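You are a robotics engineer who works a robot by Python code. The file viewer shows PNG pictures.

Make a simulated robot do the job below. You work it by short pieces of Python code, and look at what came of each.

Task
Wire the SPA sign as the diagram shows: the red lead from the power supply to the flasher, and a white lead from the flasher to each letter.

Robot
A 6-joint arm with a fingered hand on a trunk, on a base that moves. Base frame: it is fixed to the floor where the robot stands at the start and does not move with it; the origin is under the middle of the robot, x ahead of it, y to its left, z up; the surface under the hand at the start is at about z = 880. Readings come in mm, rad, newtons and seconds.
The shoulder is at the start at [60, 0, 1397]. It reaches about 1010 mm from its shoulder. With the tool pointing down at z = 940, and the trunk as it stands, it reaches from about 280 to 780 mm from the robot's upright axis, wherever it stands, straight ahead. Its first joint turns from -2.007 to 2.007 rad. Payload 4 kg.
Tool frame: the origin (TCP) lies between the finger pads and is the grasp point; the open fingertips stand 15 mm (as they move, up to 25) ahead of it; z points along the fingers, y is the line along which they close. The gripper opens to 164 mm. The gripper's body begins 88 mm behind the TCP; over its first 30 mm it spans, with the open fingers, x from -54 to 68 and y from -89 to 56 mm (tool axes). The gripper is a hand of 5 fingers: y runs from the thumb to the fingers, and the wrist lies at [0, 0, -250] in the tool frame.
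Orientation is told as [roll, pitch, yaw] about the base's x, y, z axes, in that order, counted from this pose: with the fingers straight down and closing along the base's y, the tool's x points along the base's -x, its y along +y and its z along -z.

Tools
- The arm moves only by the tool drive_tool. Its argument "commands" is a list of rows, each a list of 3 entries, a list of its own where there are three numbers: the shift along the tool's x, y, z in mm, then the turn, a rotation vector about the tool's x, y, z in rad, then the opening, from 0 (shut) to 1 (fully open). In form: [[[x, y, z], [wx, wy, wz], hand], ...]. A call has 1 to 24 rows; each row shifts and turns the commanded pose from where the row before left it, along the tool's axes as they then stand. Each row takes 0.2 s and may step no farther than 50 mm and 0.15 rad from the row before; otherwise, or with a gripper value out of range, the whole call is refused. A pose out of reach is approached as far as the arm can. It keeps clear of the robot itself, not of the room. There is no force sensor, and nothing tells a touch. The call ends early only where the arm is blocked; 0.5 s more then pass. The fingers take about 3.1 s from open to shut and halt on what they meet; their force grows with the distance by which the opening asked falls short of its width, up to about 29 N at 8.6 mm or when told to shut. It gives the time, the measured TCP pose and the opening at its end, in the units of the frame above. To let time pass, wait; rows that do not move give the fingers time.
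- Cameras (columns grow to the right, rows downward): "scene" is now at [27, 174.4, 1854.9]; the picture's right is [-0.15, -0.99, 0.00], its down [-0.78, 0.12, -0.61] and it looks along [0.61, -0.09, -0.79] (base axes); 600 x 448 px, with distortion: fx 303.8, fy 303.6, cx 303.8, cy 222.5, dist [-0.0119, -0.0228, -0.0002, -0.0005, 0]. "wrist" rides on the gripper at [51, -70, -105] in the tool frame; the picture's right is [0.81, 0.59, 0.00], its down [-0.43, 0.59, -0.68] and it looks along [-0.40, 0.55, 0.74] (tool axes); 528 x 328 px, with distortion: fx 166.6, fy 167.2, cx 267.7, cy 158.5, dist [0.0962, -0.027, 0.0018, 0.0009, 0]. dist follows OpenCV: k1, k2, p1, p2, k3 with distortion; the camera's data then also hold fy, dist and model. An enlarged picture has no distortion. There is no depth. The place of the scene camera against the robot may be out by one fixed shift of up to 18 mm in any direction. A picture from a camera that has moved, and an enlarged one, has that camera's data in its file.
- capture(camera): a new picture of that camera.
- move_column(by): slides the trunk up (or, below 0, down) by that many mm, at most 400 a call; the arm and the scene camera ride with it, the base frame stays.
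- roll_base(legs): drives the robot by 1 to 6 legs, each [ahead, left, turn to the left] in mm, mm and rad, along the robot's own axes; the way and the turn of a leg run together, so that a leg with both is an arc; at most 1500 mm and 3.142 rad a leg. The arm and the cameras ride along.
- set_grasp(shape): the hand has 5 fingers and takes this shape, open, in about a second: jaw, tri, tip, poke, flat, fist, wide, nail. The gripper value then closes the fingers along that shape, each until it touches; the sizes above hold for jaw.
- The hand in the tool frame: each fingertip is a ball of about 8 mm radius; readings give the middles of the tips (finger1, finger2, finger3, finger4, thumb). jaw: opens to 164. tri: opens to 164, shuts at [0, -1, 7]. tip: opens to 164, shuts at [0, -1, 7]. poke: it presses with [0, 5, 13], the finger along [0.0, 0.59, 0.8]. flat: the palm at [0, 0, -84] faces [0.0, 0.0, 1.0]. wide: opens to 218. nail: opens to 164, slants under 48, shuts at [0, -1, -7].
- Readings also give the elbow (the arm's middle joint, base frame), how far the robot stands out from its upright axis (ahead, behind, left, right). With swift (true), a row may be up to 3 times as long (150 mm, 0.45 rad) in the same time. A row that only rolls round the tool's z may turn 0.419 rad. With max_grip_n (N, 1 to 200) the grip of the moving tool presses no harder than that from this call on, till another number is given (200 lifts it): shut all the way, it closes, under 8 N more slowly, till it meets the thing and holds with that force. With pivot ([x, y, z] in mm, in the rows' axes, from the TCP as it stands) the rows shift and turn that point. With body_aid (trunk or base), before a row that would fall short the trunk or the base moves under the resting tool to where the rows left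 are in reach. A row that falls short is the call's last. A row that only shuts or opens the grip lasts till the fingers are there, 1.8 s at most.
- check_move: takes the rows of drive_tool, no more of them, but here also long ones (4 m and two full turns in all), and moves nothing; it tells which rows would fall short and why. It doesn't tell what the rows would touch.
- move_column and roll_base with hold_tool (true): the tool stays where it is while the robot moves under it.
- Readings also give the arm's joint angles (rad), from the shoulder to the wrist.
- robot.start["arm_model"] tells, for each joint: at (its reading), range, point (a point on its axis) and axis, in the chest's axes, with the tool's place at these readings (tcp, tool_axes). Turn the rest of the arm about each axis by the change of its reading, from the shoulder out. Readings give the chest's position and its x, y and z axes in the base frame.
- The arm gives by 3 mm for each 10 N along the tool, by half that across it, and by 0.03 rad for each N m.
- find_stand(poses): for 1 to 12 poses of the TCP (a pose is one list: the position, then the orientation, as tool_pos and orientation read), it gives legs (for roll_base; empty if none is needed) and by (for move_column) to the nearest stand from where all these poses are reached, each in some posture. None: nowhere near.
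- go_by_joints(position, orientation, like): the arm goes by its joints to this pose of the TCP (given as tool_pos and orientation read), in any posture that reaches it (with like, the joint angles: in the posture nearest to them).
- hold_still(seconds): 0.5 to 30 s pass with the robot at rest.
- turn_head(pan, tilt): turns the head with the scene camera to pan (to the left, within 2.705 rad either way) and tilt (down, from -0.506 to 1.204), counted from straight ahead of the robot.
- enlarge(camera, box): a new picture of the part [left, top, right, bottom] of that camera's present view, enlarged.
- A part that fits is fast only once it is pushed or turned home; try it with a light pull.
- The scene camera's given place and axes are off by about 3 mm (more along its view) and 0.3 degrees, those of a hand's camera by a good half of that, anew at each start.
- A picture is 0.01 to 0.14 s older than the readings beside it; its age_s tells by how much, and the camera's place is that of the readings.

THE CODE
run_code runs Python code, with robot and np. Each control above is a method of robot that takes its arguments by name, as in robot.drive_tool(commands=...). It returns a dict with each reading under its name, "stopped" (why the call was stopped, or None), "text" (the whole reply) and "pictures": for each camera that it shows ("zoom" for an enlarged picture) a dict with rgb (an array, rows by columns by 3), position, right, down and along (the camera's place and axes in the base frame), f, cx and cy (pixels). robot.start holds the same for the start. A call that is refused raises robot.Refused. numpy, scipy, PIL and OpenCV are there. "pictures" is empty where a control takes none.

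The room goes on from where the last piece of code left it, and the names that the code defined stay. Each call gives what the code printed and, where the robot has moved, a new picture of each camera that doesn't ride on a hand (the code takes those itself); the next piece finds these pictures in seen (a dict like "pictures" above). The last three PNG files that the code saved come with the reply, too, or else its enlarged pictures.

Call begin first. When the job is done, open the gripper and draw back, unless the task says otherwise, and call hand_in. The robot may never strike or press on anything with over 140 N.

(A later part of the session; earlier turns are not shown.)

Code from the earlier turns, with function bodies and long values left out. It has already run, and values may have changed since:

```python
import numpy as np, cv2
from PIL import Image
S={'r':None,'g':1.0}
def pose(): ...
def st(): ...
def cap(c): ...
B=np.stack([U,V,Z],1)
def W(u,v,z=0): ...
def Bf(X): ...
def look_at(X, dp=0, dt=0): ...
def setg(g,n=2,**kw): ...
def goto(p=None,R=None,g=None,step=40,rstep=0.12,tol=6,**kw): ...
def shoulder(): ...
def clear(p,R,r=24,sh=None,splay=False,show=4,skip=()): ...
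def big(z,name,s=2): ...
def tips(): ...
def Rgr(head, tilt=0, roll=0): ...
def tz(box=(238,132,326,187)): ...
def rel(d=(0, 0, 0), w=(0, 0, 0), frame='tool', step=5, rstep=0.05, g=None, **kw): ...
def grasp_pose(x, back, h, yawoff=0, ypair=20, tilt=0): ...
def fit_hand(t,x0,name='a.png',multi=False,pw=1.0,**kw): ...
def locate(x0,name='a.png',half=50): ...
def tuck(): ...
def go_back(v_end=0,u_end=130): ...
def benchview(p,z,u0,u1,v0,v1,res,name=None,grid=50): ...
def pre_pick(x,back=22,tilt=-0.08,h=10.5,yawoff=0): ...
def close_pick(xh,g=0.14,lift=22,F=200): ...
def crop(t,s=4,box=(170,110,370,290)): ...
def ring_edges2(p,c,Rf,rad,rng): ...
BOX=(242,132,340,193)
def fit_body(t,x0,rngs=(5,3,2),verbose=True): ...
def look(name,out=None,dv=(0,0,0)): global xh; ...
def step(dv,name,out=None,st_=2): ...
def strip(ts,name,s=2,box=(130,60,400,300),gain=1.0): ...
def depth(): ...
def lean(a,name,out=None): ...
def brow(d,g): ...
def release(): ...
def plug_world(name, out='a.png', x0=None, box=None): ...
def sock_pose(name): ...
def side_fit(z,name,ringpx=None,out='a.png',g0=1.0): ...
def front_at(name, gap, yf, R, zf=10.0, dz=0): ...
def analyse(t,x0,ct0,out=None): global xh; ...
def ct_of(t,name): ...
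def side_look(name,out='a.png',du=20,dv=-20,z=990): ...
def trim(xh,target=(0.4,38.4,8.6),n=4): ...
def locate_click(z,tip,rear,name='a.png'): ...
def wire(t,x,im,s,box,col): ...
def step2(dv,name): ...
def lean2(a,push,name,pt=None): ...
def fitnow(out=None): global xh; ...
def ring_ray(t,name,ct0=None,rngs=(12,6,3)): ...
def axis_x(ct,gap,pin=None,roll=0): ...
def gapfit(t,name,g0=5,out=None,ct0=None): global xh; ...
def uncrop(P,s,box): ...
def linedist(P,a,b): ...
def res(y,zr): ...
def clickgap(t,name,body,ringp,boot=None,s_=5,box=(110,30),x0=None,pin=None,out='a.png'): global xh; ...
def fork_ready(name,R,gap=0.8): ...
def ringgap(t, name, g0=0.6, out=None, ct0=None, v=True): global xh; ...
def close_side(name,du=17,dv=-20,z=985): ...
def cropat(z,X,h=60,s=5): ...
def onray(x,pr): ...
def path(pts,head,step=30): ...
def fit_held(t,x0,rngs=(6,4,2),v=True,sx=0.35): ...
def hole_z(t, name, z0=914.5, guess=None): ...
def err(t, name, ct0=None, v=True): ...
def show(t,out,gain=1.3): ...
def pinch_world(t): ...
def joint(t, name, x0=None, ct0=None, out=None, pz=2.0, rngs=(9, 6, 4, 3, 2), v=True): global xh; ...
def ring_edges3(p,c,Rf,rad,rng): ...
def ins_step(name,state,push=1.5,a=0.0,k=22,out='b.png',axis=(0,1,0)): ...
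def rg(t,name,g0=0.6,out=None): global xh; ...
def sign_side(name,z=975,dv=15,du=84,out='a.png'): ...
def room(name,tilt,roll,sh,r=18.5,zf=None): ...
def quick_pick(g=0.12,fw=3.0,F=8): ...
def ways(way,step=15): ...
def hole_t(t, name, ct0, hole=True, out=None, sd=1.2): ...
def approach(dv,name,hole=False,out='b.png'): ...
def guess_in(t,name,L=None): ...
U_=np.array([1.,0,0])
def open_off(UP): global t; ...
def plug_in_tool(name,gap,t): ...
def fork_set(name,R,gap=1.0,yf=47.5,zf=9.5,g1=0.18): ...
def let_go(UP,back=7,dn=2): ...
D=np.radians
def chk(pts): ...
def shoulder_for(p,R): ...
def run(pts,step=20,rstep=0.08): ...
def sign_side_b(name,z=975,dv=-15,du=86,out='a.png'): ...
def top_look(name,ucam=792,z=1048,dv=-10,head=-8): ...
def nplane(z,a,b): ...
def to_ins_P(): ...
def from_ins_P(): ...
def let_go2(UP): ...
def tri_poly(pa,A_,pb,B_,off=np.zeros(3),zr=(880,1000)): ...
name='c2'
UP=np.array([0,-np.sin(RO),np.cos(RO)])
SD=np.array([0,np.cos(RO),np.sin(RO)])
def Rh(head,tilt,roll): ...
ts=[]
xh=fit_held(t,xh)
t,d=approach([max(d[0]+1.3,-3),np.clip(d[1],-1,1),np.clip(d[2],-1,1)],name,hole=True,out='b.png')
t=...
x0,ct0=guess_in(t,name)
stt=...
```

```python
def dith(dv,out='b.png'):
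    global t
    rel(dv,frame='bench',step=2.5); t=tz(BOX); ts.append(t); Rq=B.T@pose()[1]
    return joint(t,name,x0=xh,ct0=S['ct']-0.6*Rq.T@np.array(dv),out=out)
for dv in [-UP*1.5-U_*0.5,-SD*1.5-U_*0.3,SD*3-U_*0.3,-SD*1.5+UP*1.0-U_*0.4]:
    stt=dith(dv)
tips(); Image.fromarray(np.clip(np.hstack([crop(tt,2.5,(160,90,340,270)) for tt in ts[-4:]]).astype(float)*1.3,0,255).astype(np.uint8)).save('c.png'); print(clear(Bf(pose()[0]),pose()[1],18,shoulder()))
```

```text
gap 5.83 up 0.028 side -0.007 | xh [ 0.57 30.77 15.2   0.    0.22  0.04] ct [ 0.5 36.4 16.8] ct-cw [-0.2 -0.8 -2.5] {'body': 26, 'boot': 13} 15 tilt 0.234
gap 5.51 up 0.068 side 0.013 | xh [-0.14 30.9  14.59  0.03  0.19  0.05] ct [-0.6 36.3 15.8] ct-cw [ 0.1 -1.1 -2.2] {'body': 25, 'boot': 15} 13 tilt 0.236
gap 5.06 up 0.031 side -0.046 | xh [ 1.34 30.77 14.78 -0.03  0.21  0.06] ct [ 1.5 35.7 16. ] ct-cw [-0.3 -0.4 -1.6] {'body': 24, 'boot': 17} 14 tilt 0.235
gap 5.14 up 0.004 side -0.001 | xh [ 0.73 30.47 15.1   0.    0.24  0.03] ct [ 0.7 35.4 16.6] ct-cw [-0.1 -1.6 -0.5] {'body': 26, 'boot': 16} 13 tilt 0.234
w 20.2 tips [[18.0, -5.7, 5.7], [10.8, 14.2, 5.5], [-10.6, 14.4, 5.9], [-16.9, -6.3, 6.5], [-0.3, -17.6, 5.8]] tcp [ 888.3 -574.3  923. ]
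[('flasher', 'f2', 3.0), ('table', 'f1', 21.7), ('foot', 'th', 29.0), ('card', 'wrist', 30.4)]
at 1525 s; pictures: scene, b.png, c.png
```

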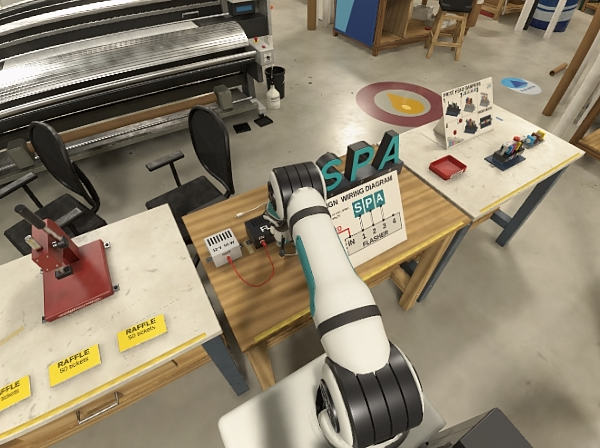

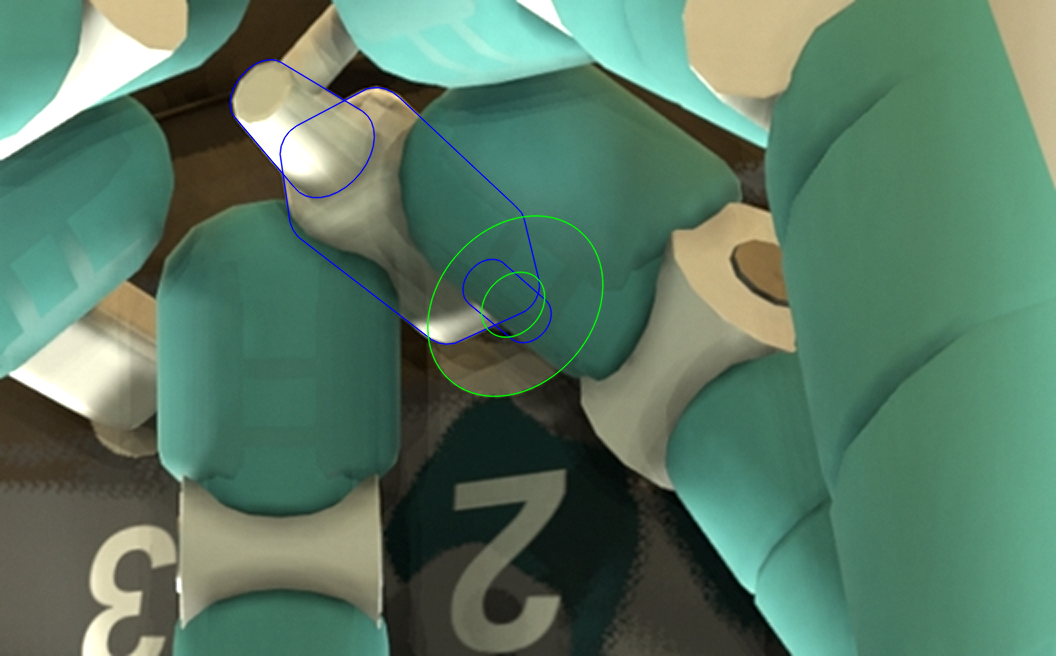

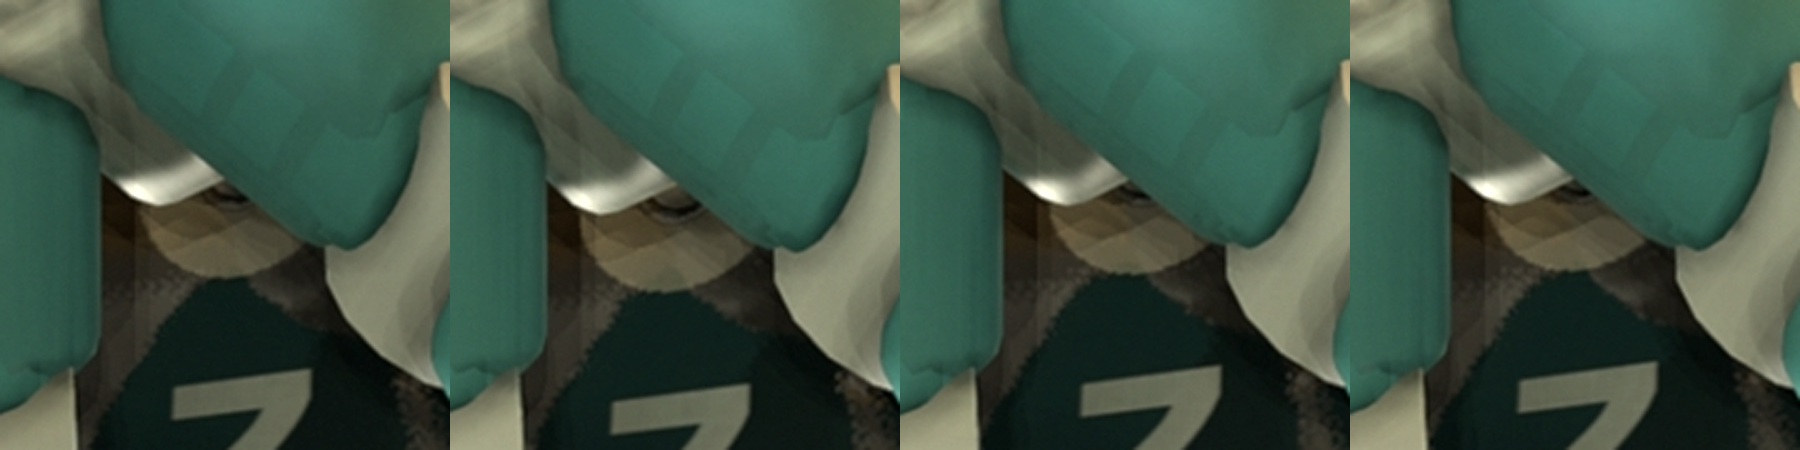

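```python
stt=ins_step(name,(stt[0],0,0),0.6,0.035,axis=SD)
for dv in [-SD*1.5-U_*0.5,SD*3-U_*0.4,-SD*3-U_*0.4,SD*1.5-UP*1.2-U_*0.4,UP*1.8-U_*0.4]:
    stt=dith(dv)
tips(); Image.fromarray(np.clip(np.hstack([crop(tt,2.5,(160,90,340,270)) for tt in ts[-4:]]).astype(float)*1.3,0,255).astype(np.uint8)).save('c.png'); print(clear(Bf(pose()[0]),pose()[1],18,shoulder())); st()
```

```text
gap 5.12 up 0.027 side 0.005 | xh [ 0.38 30.53 15.57  0.01  0.25  0.03] ct [ 0.2 35.4 17.1] ct-cw [ 0.3 -1.1 -2.1] {'body': 24, 'boot': 14} 13 tilt 0.262
gap 4.91 up 0.022 side 0.038 | xh [ 0.07 30.19 15.53  0.04  0.27  0.02] ct [-0.3 34.9 17. ] ct-cw [ 0.1 -0.5 -1.7] {'body': 25, 'boot': 14} 14 tilt 0.263
gap 4.66 up 0.032 side -0.013 | xh [ 0.69 30.68 15.99 -0.    0.24  0.04] ct [ 0.6 35.1 17.4] ct-cw [ 0.8 -0.6 -1.9] {'body': 25, 'boot': 16} 12 tilt 0.261
gap 4.84 up 0.025 side 0.041 | xh [-0.17 30.18 15.55  0.05  0.26  0.02] ct [-0.6 34.8 17.1] ct-cw [ 0.4 -1.3 -2. ] {'body': 25, 'boot': 13} 13 tilt 0.261
gap 4.42 up 0.079 side -0.012 | xh [ 0.4  30.78 14.69  0.01  0.2   0.05] ct [ 0.1 35.1 15.7] ct-cw [-0.  -0.9 -1. ] {'body': 26, 'boot': 17} 10 tilt 0.263
gap 4.16 up 0.035 side 0.001 | xh [ 0.34 30.86 15.66  0.01  0.24  0.04] ct [ 0.1 34.8 16.9] ct-cw [ 0.9 -0.5 -2. ] {'body': 24, 'boot': 15} 12 tilt 0.262
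w 20.0 tips [[16.7, -5.3, 7.0], [11.3, 14.5, 6.5], [-11.1, 14.3, 6.0], [-16.9, -6.3, 6.5], [-0.3, -17.6, 5.8]] tcp [ 888.6 -573.6  924.2]
[('flasher', 'f2', 4.8), ('table', 'f1', 22.8), ('card', 'wrist', 27.7), ('foot', 'th', 29.2)]
{'clock': 1530.0, 'tool_pos': [1017.8, -287.4, 924.2], 'orientation': [0.278, -0.297, 1.87], 'gripper_width': 20.0, 'joint angles': [0.229, 1.246, 0.0, 1.337, -0.798, 0.297, 0.463], 'robot x, y, heading': [1758.6, -279.7, -2.847], 'trunk travel left (down, up)': [-929.0, 61.0], 'stands out': [754.0, 348.0, 308.0, 318.0]}
at 1530 s; pictures: scene, b.png, c.png
```

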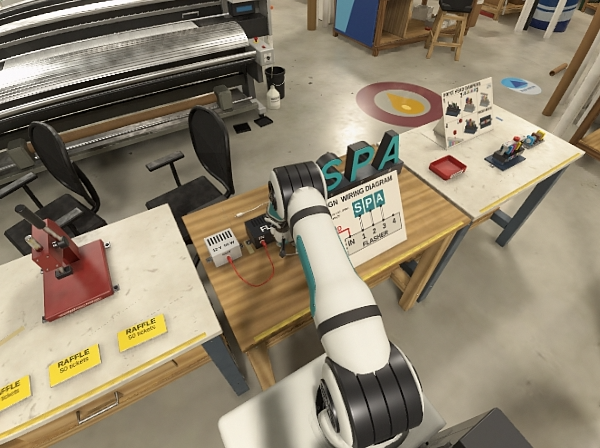

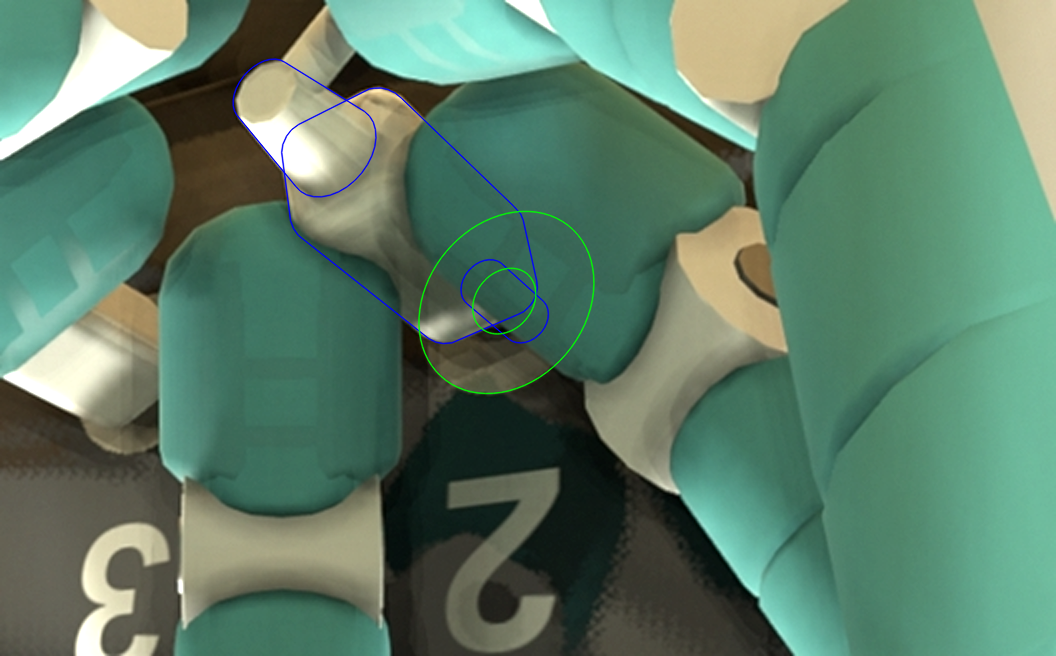

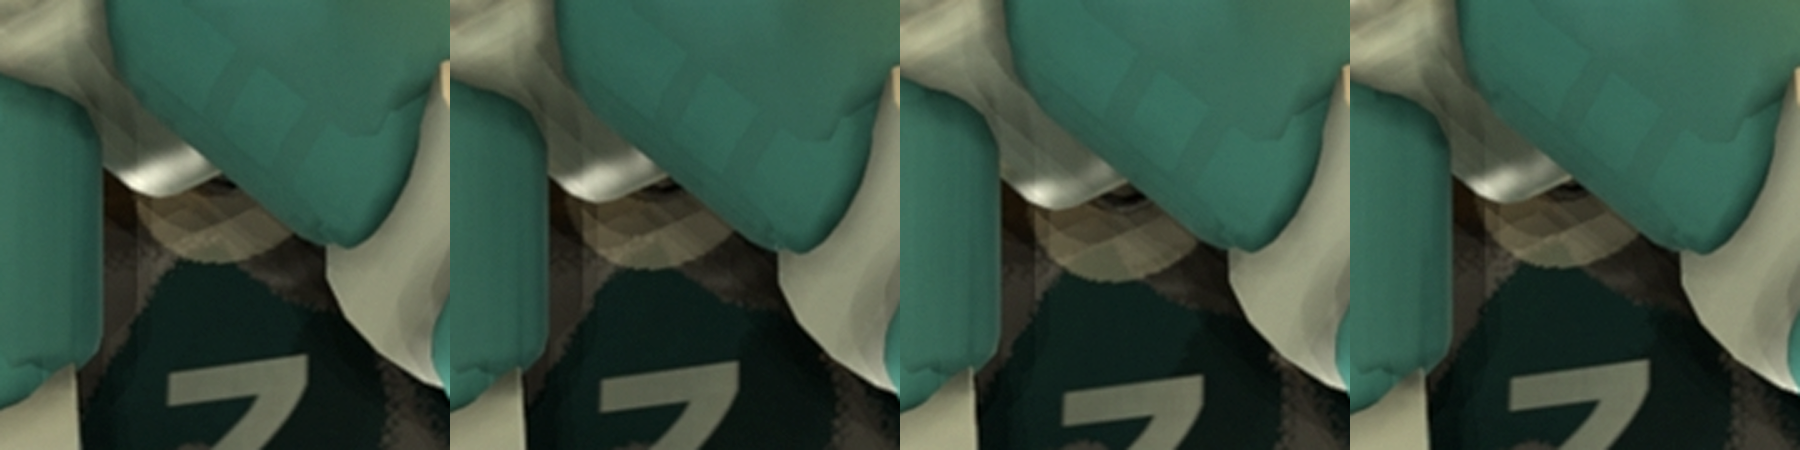

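```python
for dv in [-U_*1.0+UP*0.8,-SD*1.5-U_*0.8,SD*3-U_*0.6,-SD*1.5-UP*1.5-U_*0.6,UP*2-U_*0.6]:
    stt=dith(dv); print(Bf(pose()[0]).round(1),S['r']['fingertips'][1:3])
Image.fromarray(np.clip(np.hstack([crop(tt,2.5,(160,90,340,270)) for tt in ts[-4:]]).astype(float)*1.3,0,255).astype(np.uint8)).save('c.png'); print(clear(Bf(pose()[0]),pose()[1],18,shoulder()))
```

```text
gap 3.93 up -0.001 side 0.003 | xh [ 0.37 30.43 16.5   0.01  0.28  0.06] ct [ 0.2 34.1 17.9] ct-cw [-0.3 -0.8 -3.3] {'body': 24, 'boot': 14} 14 tilt 0.26
[ 887.3 -575.6  923.4] [[11.3, 14.5, 6.5], [-11.1, 14.3, 6.0]]
gap 1.17 up 0.021 side 0.021 | xh [-0.22 31.05 16.49  0.03  0.26  0.05] ct [-0.5 32.1 17.1] ct-cw [ 0.4 -1.  -2.3] {'body': 24, 'boot': 13} 5 tilt 0.26
[ 886.2 -575.5  924.2] [[11.3, 14.5, 6.5], [-11.1, 14.3, 6.0]]
gap 0.84 up 0.005 side -0.021 | xh [ 0.74 31.06 16.48 -0.02  0.27  0.05] ct [ 0.7 31.8 17. ] ct-cw [ 1.2 -0.7 -1.7] {'body': 26, 'boot': 13} 8 tilt 0.261
[ 884.3 -574.6  924.1] [[11.3, 14.9, 6.8], [-10.7, 14.3, 6.9]]
gap 0.66 up 0.014 side -0.019 | xh [ 0.55 31.03 16.36 -0.01  0.26  0.05] ct [ 0.5 31.6 16.8] ct-cw [ 0.3 -1.5 -1.4] {'body': 25, 'boot': 14} 6 tilt 0.263
[ 884.1 -574.6  923.7] [[10.3, 15.1, 6.9], [-10.7, 14.3, 6.9]]
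gap 0.55 up 0.009 side -0.023 | xh [ 0.51 30.97 16.47 -0.01  0.26  0.05] ct [ 0.5 31.4 17. ] ct-cw [ 0.3 -1.3 -1.5] {'body': 25, 'boot': 12} 7 tilt 0.263
[ 883.8 -574.6  923.9] [[10.2, 14.6, 7.0], [-10.7, 14.3, 6.9]]
[('flasher', 'f2', 0.3), ('table', 'f1', 22.5), ('card', 'wrist', 28.9), ('foot', 'th', 31.1)]
at 1534 s; pictures: scene, b.png, c.png
```

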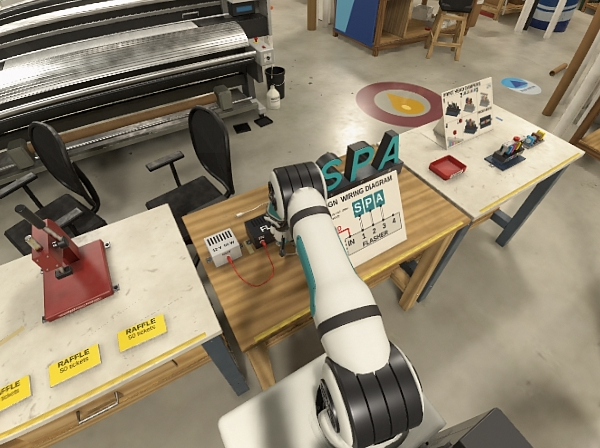

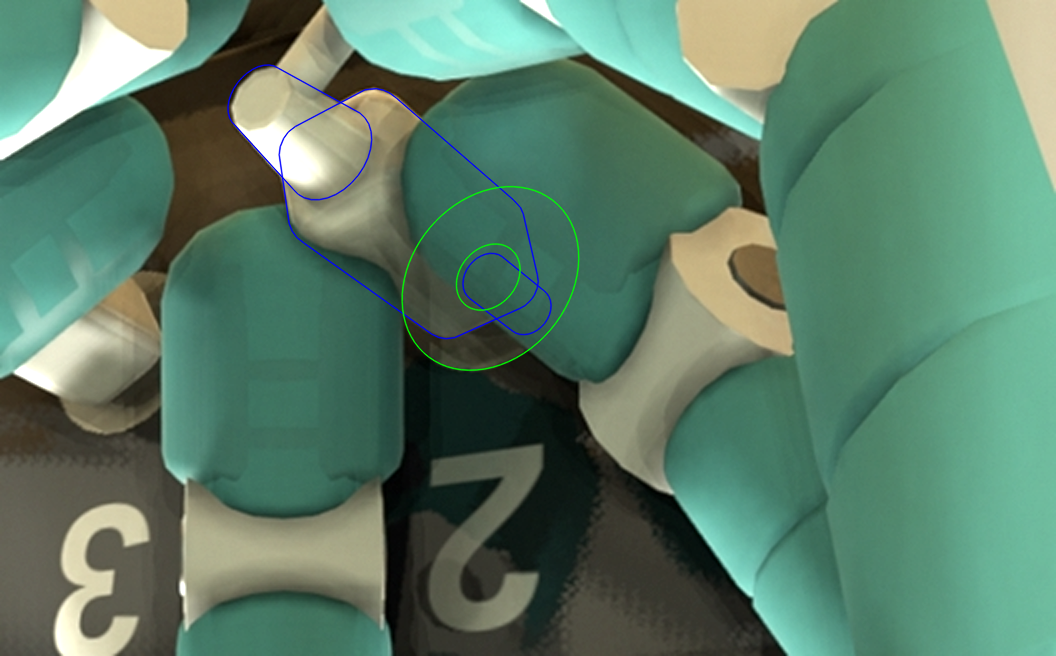

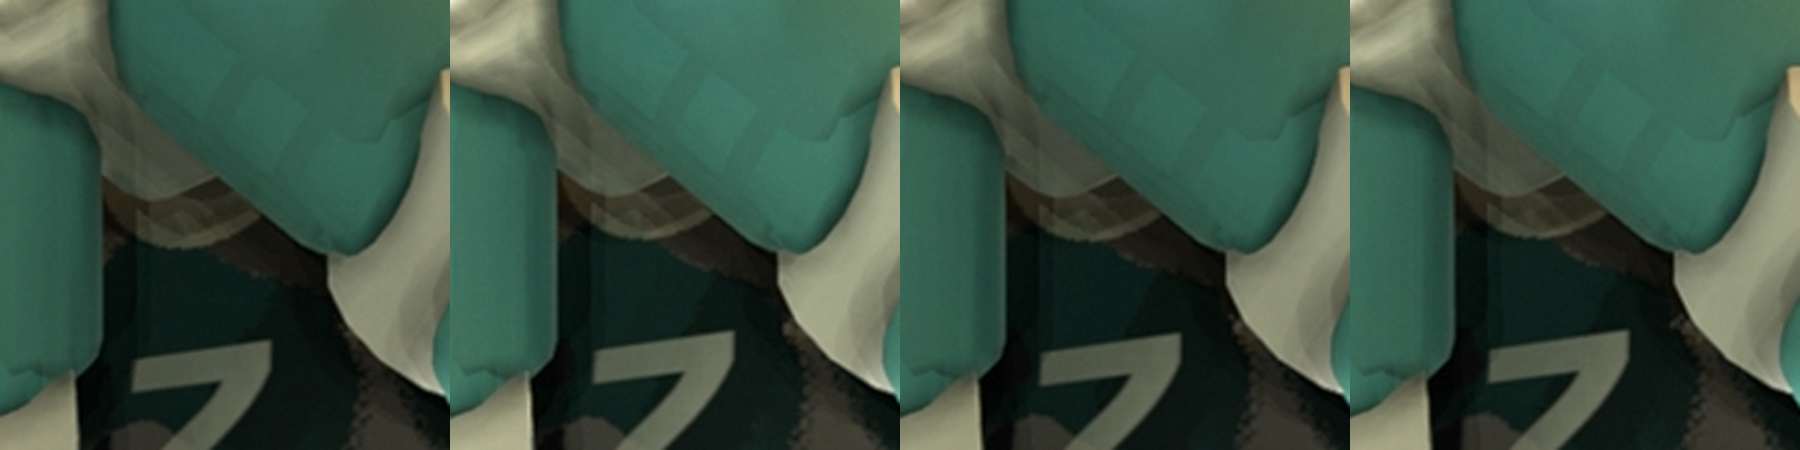

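```python
open_off(UP); y=rg(t,name,0.5,'b.png'); w=cap('wrist'); big(w,'a.png')
```

```text
w 28.2 tips [[21.1, -7.9, 7.1], [10.8, 18.9, 6.2], [-10.8, 19.4, 6.0], [-21.3, -7.2, 5.9], [-0.9, -21.5, 5.9]] tcp [ 887.9 -573.   922.7]
w 36.7 tips [[25.8, -9.1, 6.0], [10.5, 22.6, 5.1], [-10.9, 23.5, 5.4], [-23.6, -8.3, 6.9], [0.2, -25.9, 6.1]] tcp [ 890.2 -573.9  922.1]
w 41.5 tips [[27.3, -9.6, 6.6], [11.0, 25.1, 5.2], [-10.8, 26.0, 5.8], [-27.1, -8.7, 6.2], [-0.3, -27.6, 6.2]] tcp [ 893.  -574.1  923.2]
w 41.0 tips [[27.3, -9.6, 6.6], [14.7, 23.8, 6.4], [-14.3, 24.5, 7.1], [-27.1, -8.7, 6.2], [-0.3, -27.6, 6.2]] tcp [ 902.9 -582.3  947.9]
gap 0.04 ct [-0.3 40.5 46.8] ang [-0.027 -0.023 -0.278] 52 15 tilt 0.271 tcp [ 901.3 -581.8  949.1] f2f3 [[14.7, 23.8, 6.4], [-14.3, 24.5, 7.1]]
at 1537 s; pictures: scene, b.png, a.png
```

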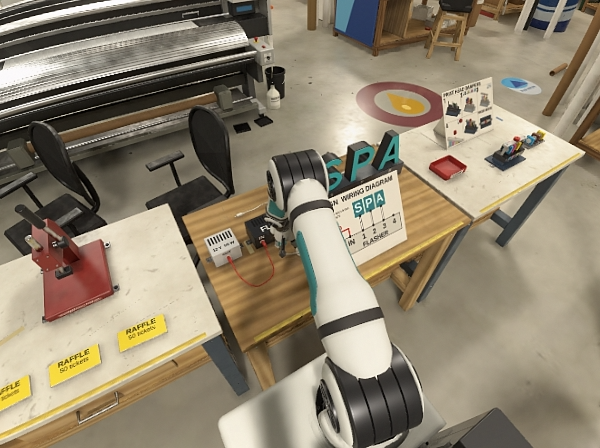

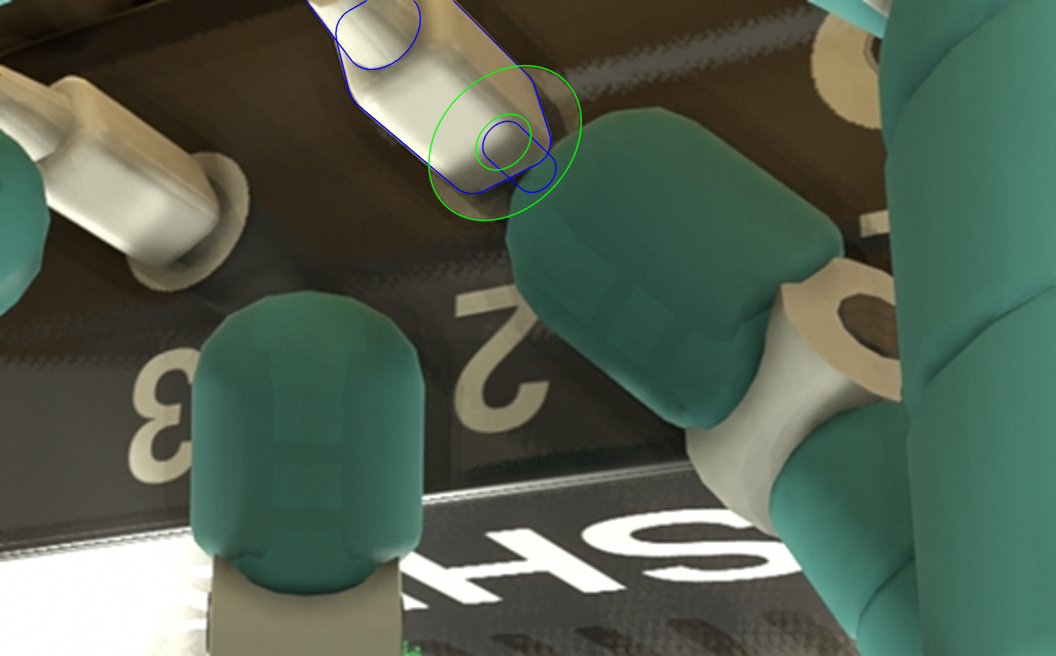

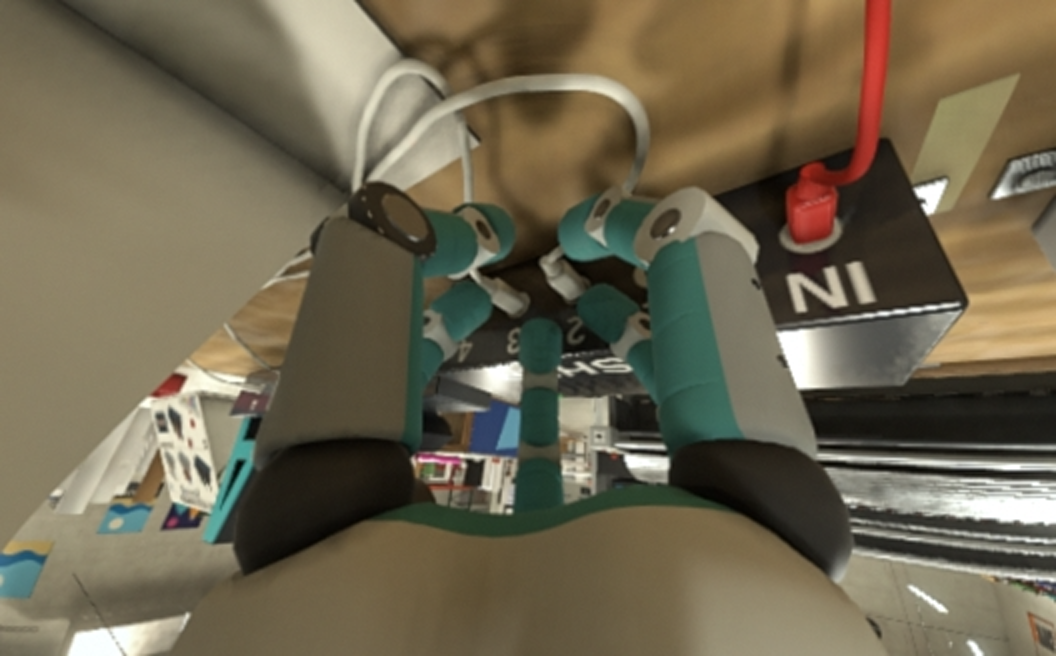

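```python
run([((903,-590,975),Rh(180,0.17,0.3)),((893,-598,1020),Rh(178,0.08,0.2))],step=10)
goto(W(872,-598,1020),Rgr(D(135)),g=0.6,step=15,rstep=0.1)
zz=close_side('c2',du=12,z=1000); big(zz,'a.png'); w=cap('wrist'); big(w,'b.png')
goto(W(900,-660,1180),Rgr(D(160)),g=0.3,step=20); w2_=cap('wrist'); benchview(w2_,900,820,1080,-760,-420,0.4,'c.png',grid=20)
```

```text
cam [ 859.201 -677.322 1106.   ]
at 1545 s; pictures: scene, a.png, b.png, c.png
```

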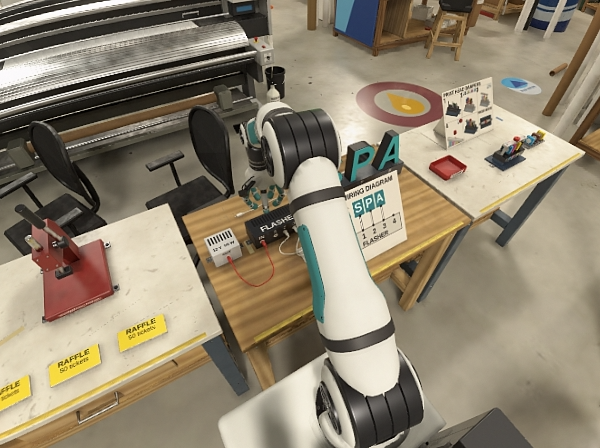

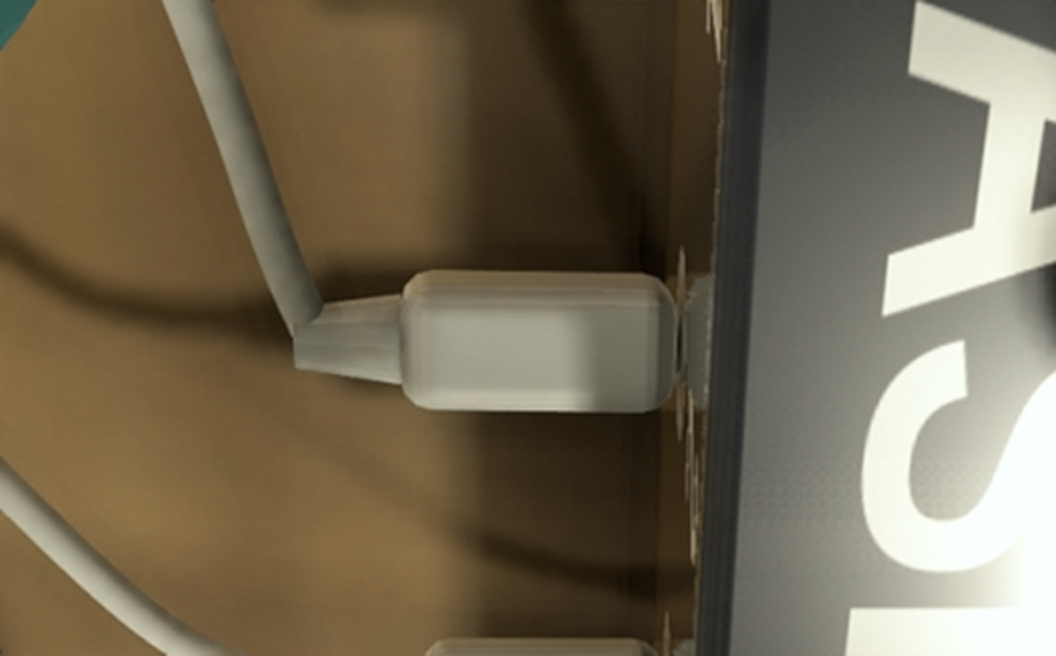

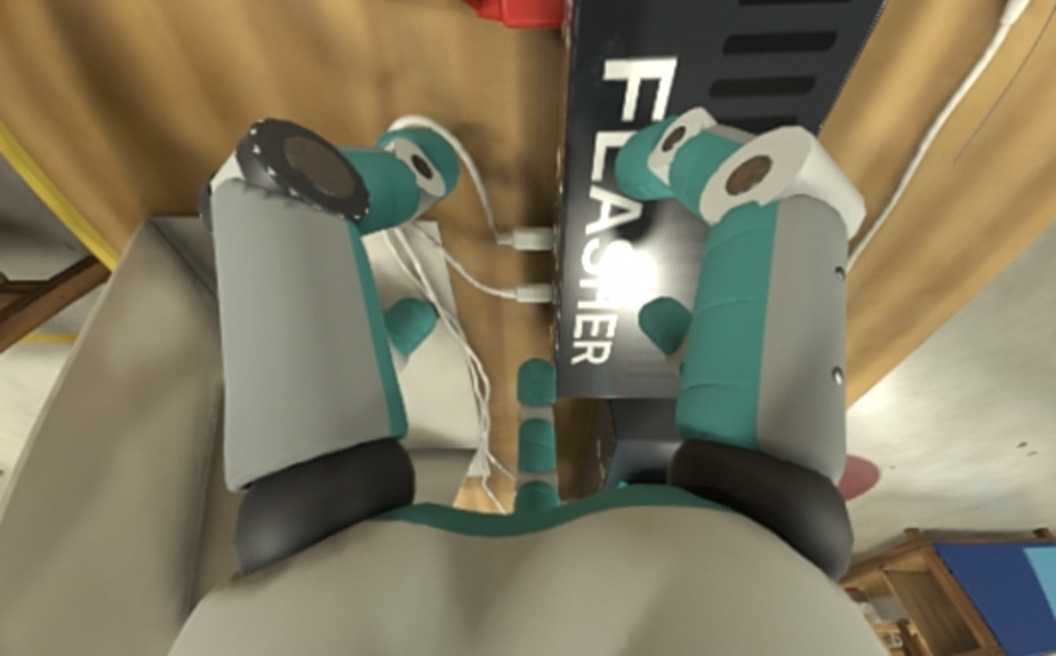

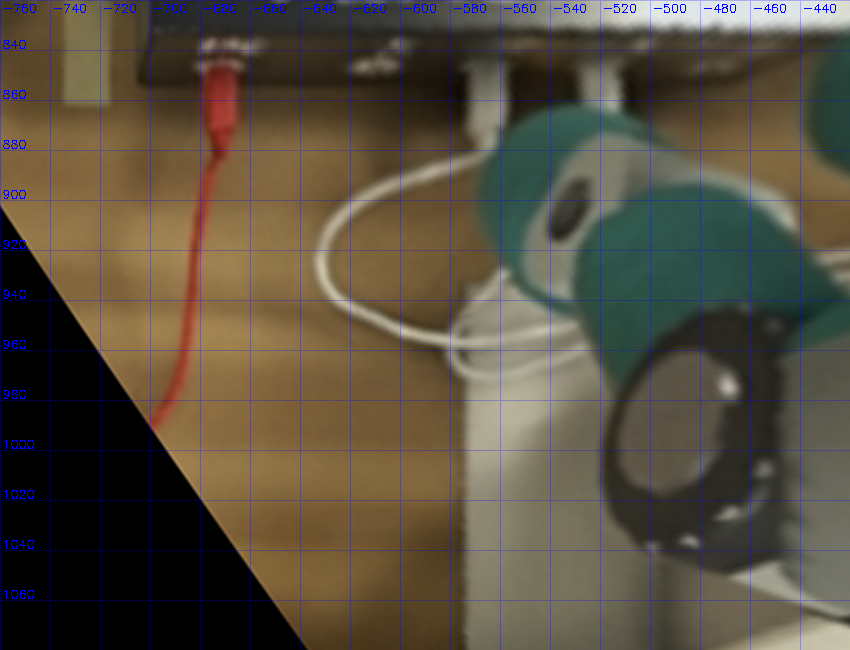

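```python
goto(W(920,-680,1300),Rgr(np.pi),step=30,rstep=0.1); tuck()
go_back(100,25); st()
look_at(W(640,-200,885),dp=0.15); p=cap('scene'); big(p,'b.png'); benchview(p,884,480,1200,-920,420,1.2,'c.png')
```

```text
base [1686.001 -778.957    3.138]
base [1704.384 1897.3      3.125]
base [ -68.422 1892.291   -3.137]
base [ -49.486 1898.086    1.578]
base [ -49.287 1897.712   -0.004]
base [ 21.432 396.064  -0.005]
base [20.942 97.132  0.002]
{'clock': 1593.9, 'tool_pos': [419.5, 238.5, 1400.3], 'orientation': [0.003, 0.0, -1.268], 'gripper_width': 49.4, 'joint angles': [-0.003, -0.131, 0.0, 2.056, 0.0, 1.215, 0.005], 'robot x, y, heading': [-8.5, 99.0, 0.3], 'trunk travel left (down, up)': [-929.0, 61.0], 'stands out': [511.0, 334.0, 316.0, 310.0]}
at 1596 s; pictures: scene, b.png, c.png
```

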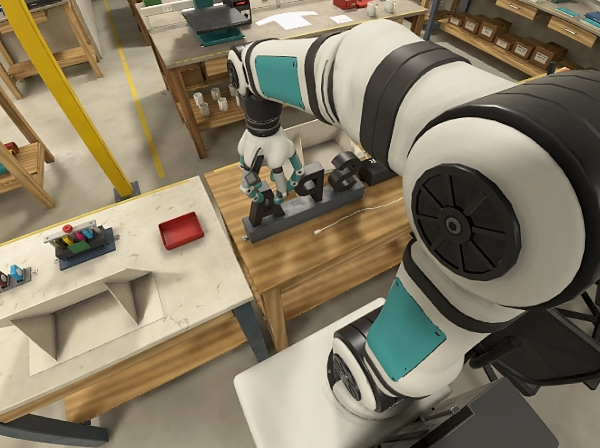

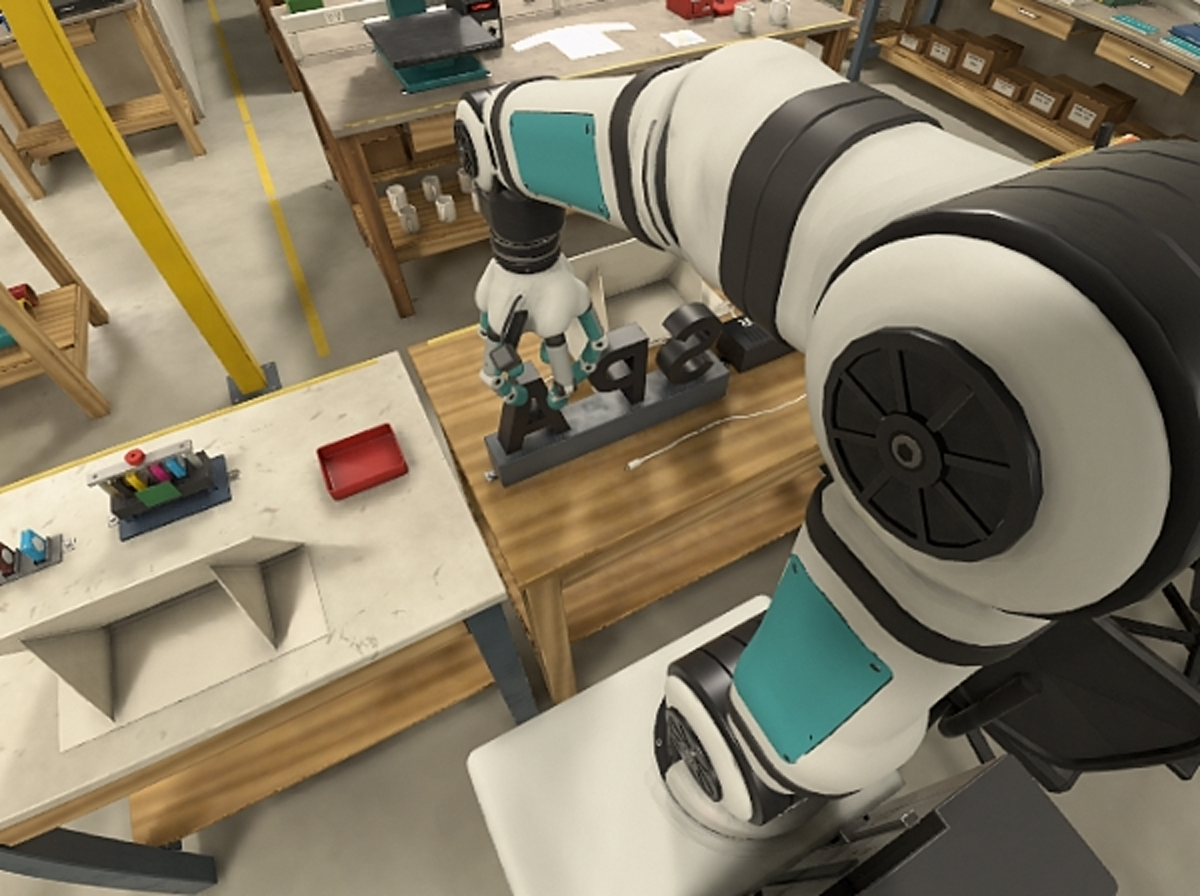

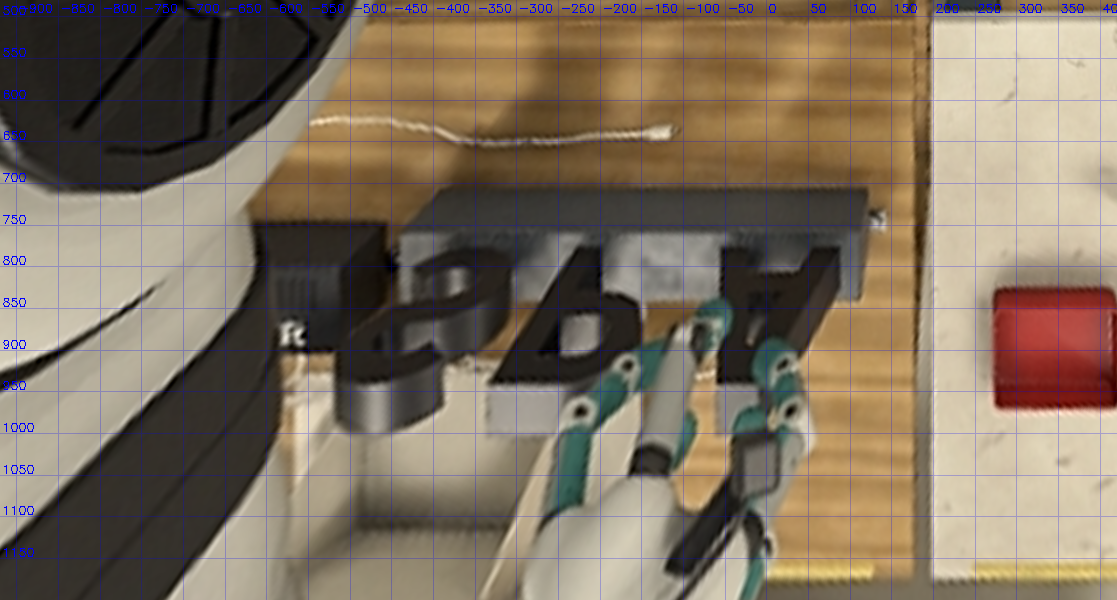

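```python
x=np.array([635,-110,D(94)])
setg(0.27,max_grip_n=200)
for h in (200,120,55,25,11):
    p,R=grasp_pose(x,19,h,tilt=-0.1); print(h,clear(Bf(p),R,31,shoulder(),skip=('table',),show=2))
p,R=grasp_pose(x,19,300,tilt=-0.1); goto(p-B@U_*15,R,step=30,rstep=0.12)
p,R=grasp_pose(x,19,55,tilt=-0.1); goto(p-B@U_*8,R,step=20)
x=locate(x); w=cap('wrist'); big(w,'b.png'); st()
```

```text
200 [('letters', 'f4', 18.5), ('sign', 'f4', 128.8)]
120 [('letters', 'f4', 16.4), ('sign', 'f4', 57.0)]
55 [('sign', 'f4', 16.2), ('letters', 'f4', 16.4)]
25 [('sign', 'f4', 5.5), ('letters', 'f4', 16.4)]
11 [('sign', 'f4', 5.4), ('letters', 'f4', 18.4)]
plug [ 636.725 -108.063    1.651] 0.94 (101, 0.24020111678573874)
{'clock': 1604.8, 'tool_pos': [646.4, 44.8, 947.0], 'orientation': [-0.101, 0.002, 0.367], 'gripper_width': 44.2, 'joint angles': [0.393, 1.129, 0.0, 1.442, -0.18, 0.531, -1.874], 'robot x, y, heading': [-8.5, 99.0, 0.3], 'trunk travel left (down, up)': [-929.0, 61.0], 'stands out': [677.0, 334.0, 316.0, 336.0]}
at 1605 s; pictures: scene, a.png, b.png
```

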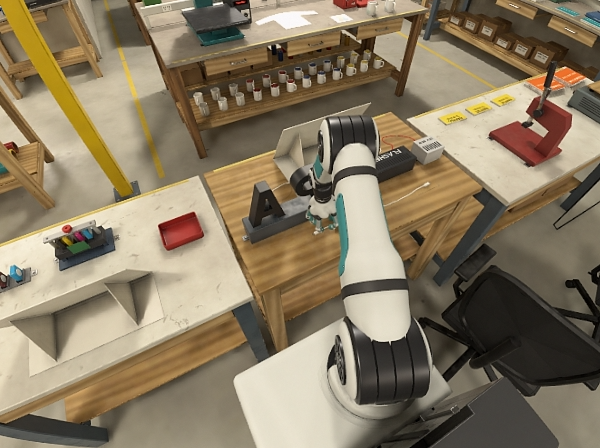

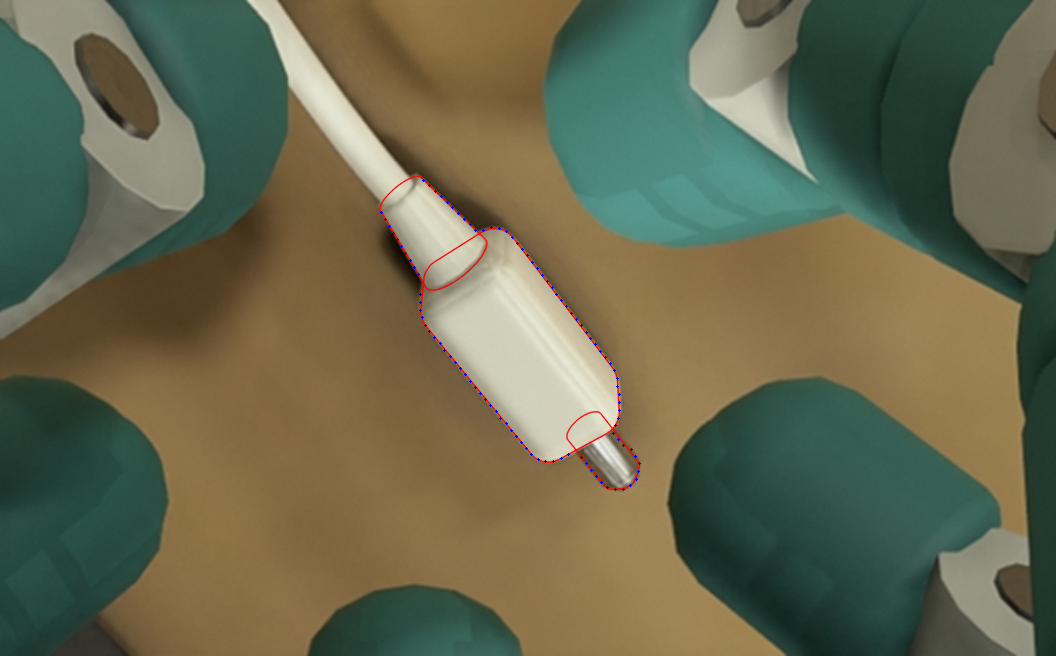

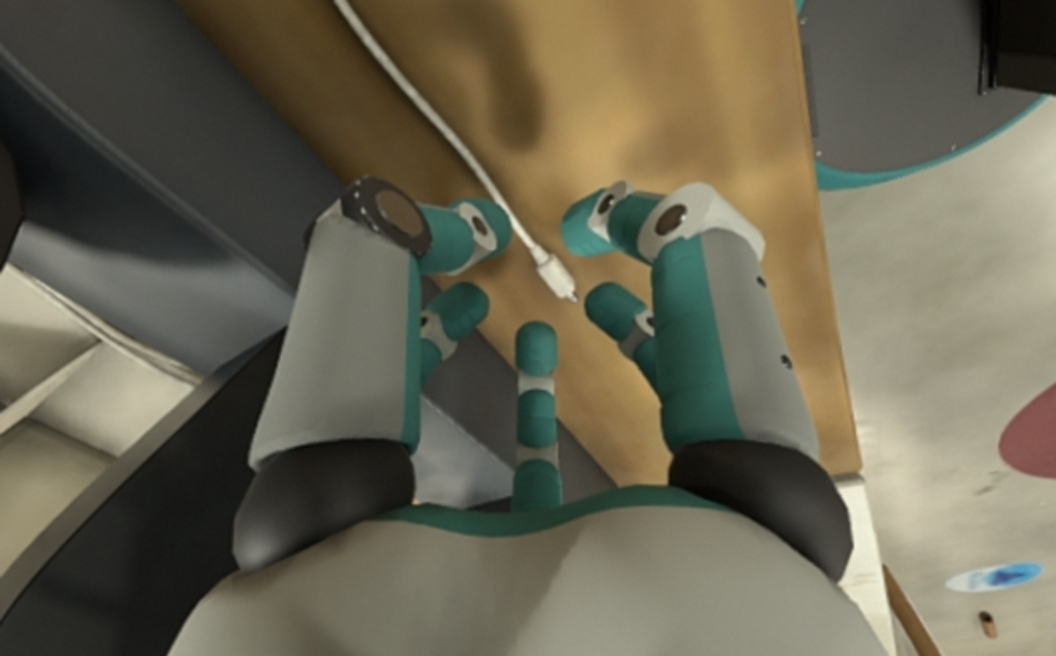

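```python
PINCH=np.array([0.6,18,11.])
xt,xh=pre_pick(x,back=19.5,tilt=-0.1,h=11); xh=trim(xh,(0.4,39,8.7))
t=tz(); xh=fit_hand(t,xh,'a.png',pw=0.05); tips()
```

```text
clear [('sign', 'f4', 3.2), ('letters', 'f4', 16.3), ('flasher', 'th', 258.5), ('card', 'f4', 259.0)]
plug [ 636.326 -107.305    1.651] 0.81 (89, 0.23899435556620371)
in hand [-0.145 40.442 22.401 -0.005 -0.12   0.032] tip [-0.097 49.597 21.295] 116 (117, 0.039622270241533294)
rel [-0.224 40.438 22.601  0.002 -0.103  0.   ] (117, 0.2362042241416403)
w 44.2 tips [[28.9, -9.9, 6.8], [17.8, 23.6, 7.2], [-17.7, 23.7, 6.8], [-28.0, -9.2, 7.1], [0.0, -30.2, 6.4]] tcp [ 638.8 -147.   900.1]
in hand [-0.392 39.496  9.414 -0.001 -0.104  0.013] tip [-0.381 48.668  8.457] 128 (137, 0.20339300340274338)
in hand [ 1.081 39.128  9.076 -0.002 -0.11   0.019] tip [ 1.099 48.294  8.063] 118 (128, 0.1896629908478609)
w 44.2 tips [[28.9, -9.9, 6.8], [17.8, 23.6, 7.2], [-17.7, 23.7, 6.8], [-28.0, -9.2, 7.1], [0.0, -30.2, 6.4]] tcp [ 641.5 -146.7  899.8]
in hand [ 1.056 39.212  9.132 -0.004 -0.114  0.021] tip [ 1.091 48.373  8.079] 119 (129, 0.1890880408950545)
w 44.2 tips [[28.9, -9.9, 6.8], [17.8, 23.6, 7.2], [-17.7, 23.7, 6.8], [-28.0, -9.2, 7.1], [0.0, -30.2, 6.4]] tcp [ 641.5 -146.7  899.8]
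at 1609 s; pictures: scene, a.png
```

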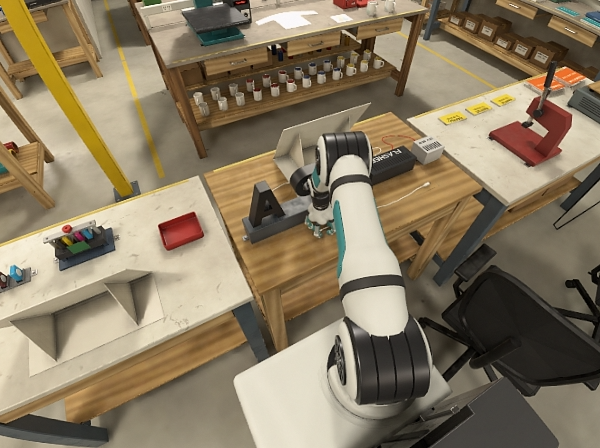

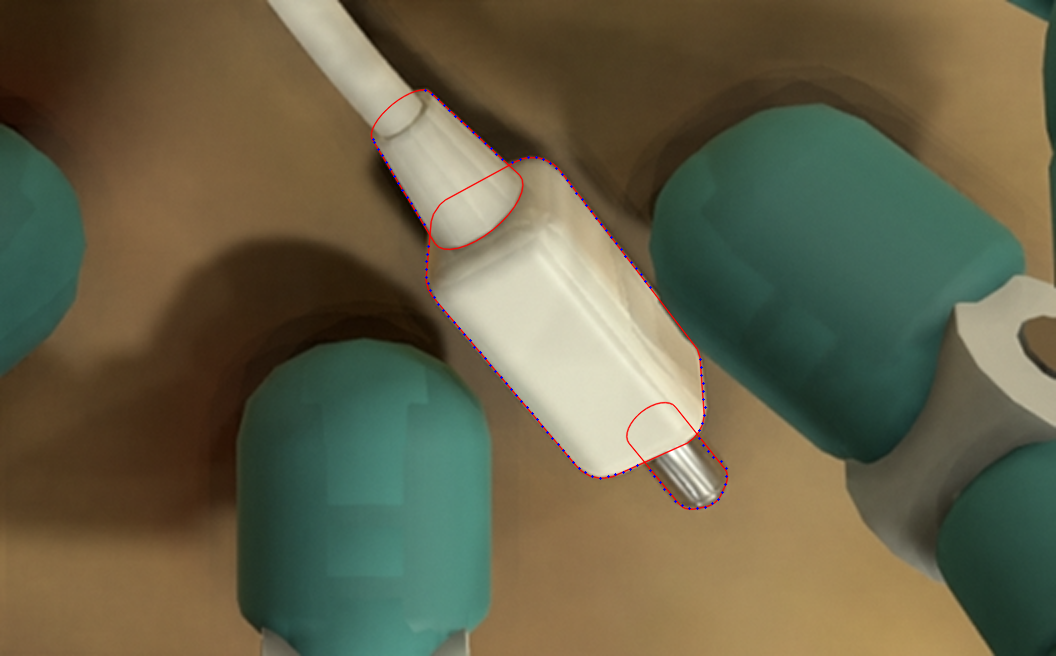

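```python
rel((0.6,0.1,0.3),step=3); t=tz(); xh=fit_hand(t,xh,None,pw=0.05)
xh=close_pick(xh,g=0.12,lift=22,F=3)
```

```text
in hand [ 0.729 39.325  9.334 -0.002 -0.109  0.02 ] tip [ 0.751 48.491  8.332] 125 (131, 0.19574730363992454)
w 22.4 tips [[14.7, -4.0, 5.1], [12.4, 13.1, 5.9], [-12.4, 12.5, 5.9], [-12.9, -3.6, 3.9], [-0.3, -16.3, 5.4]] tcp [ 641.4 -146.8  899.8]
in hand [ 0.514 32.364  6.292  0.05  -0.136  0.02 ] tip [ 0.06  41.49   5.043] 63 (66, 0.10146233801861)
w 19.0 tips [[16.7, -4.6, 5.8], [12.3, 16.3, 8.7], [-12.3, 15.9, 8.0], [-16.9, -5.8, 5.9], [-0.6, -18.2, 6.2]] tcp [ 640.4 -146.6  920.5]
in hand [ 0.561 36.804  8.678  0.005 -0.177  0.049] tip [ 0.514 45.882  7.059] 77 (85, 0.22843521177233875)
at 1612 s; pictures: scene, b.png, c.png
```

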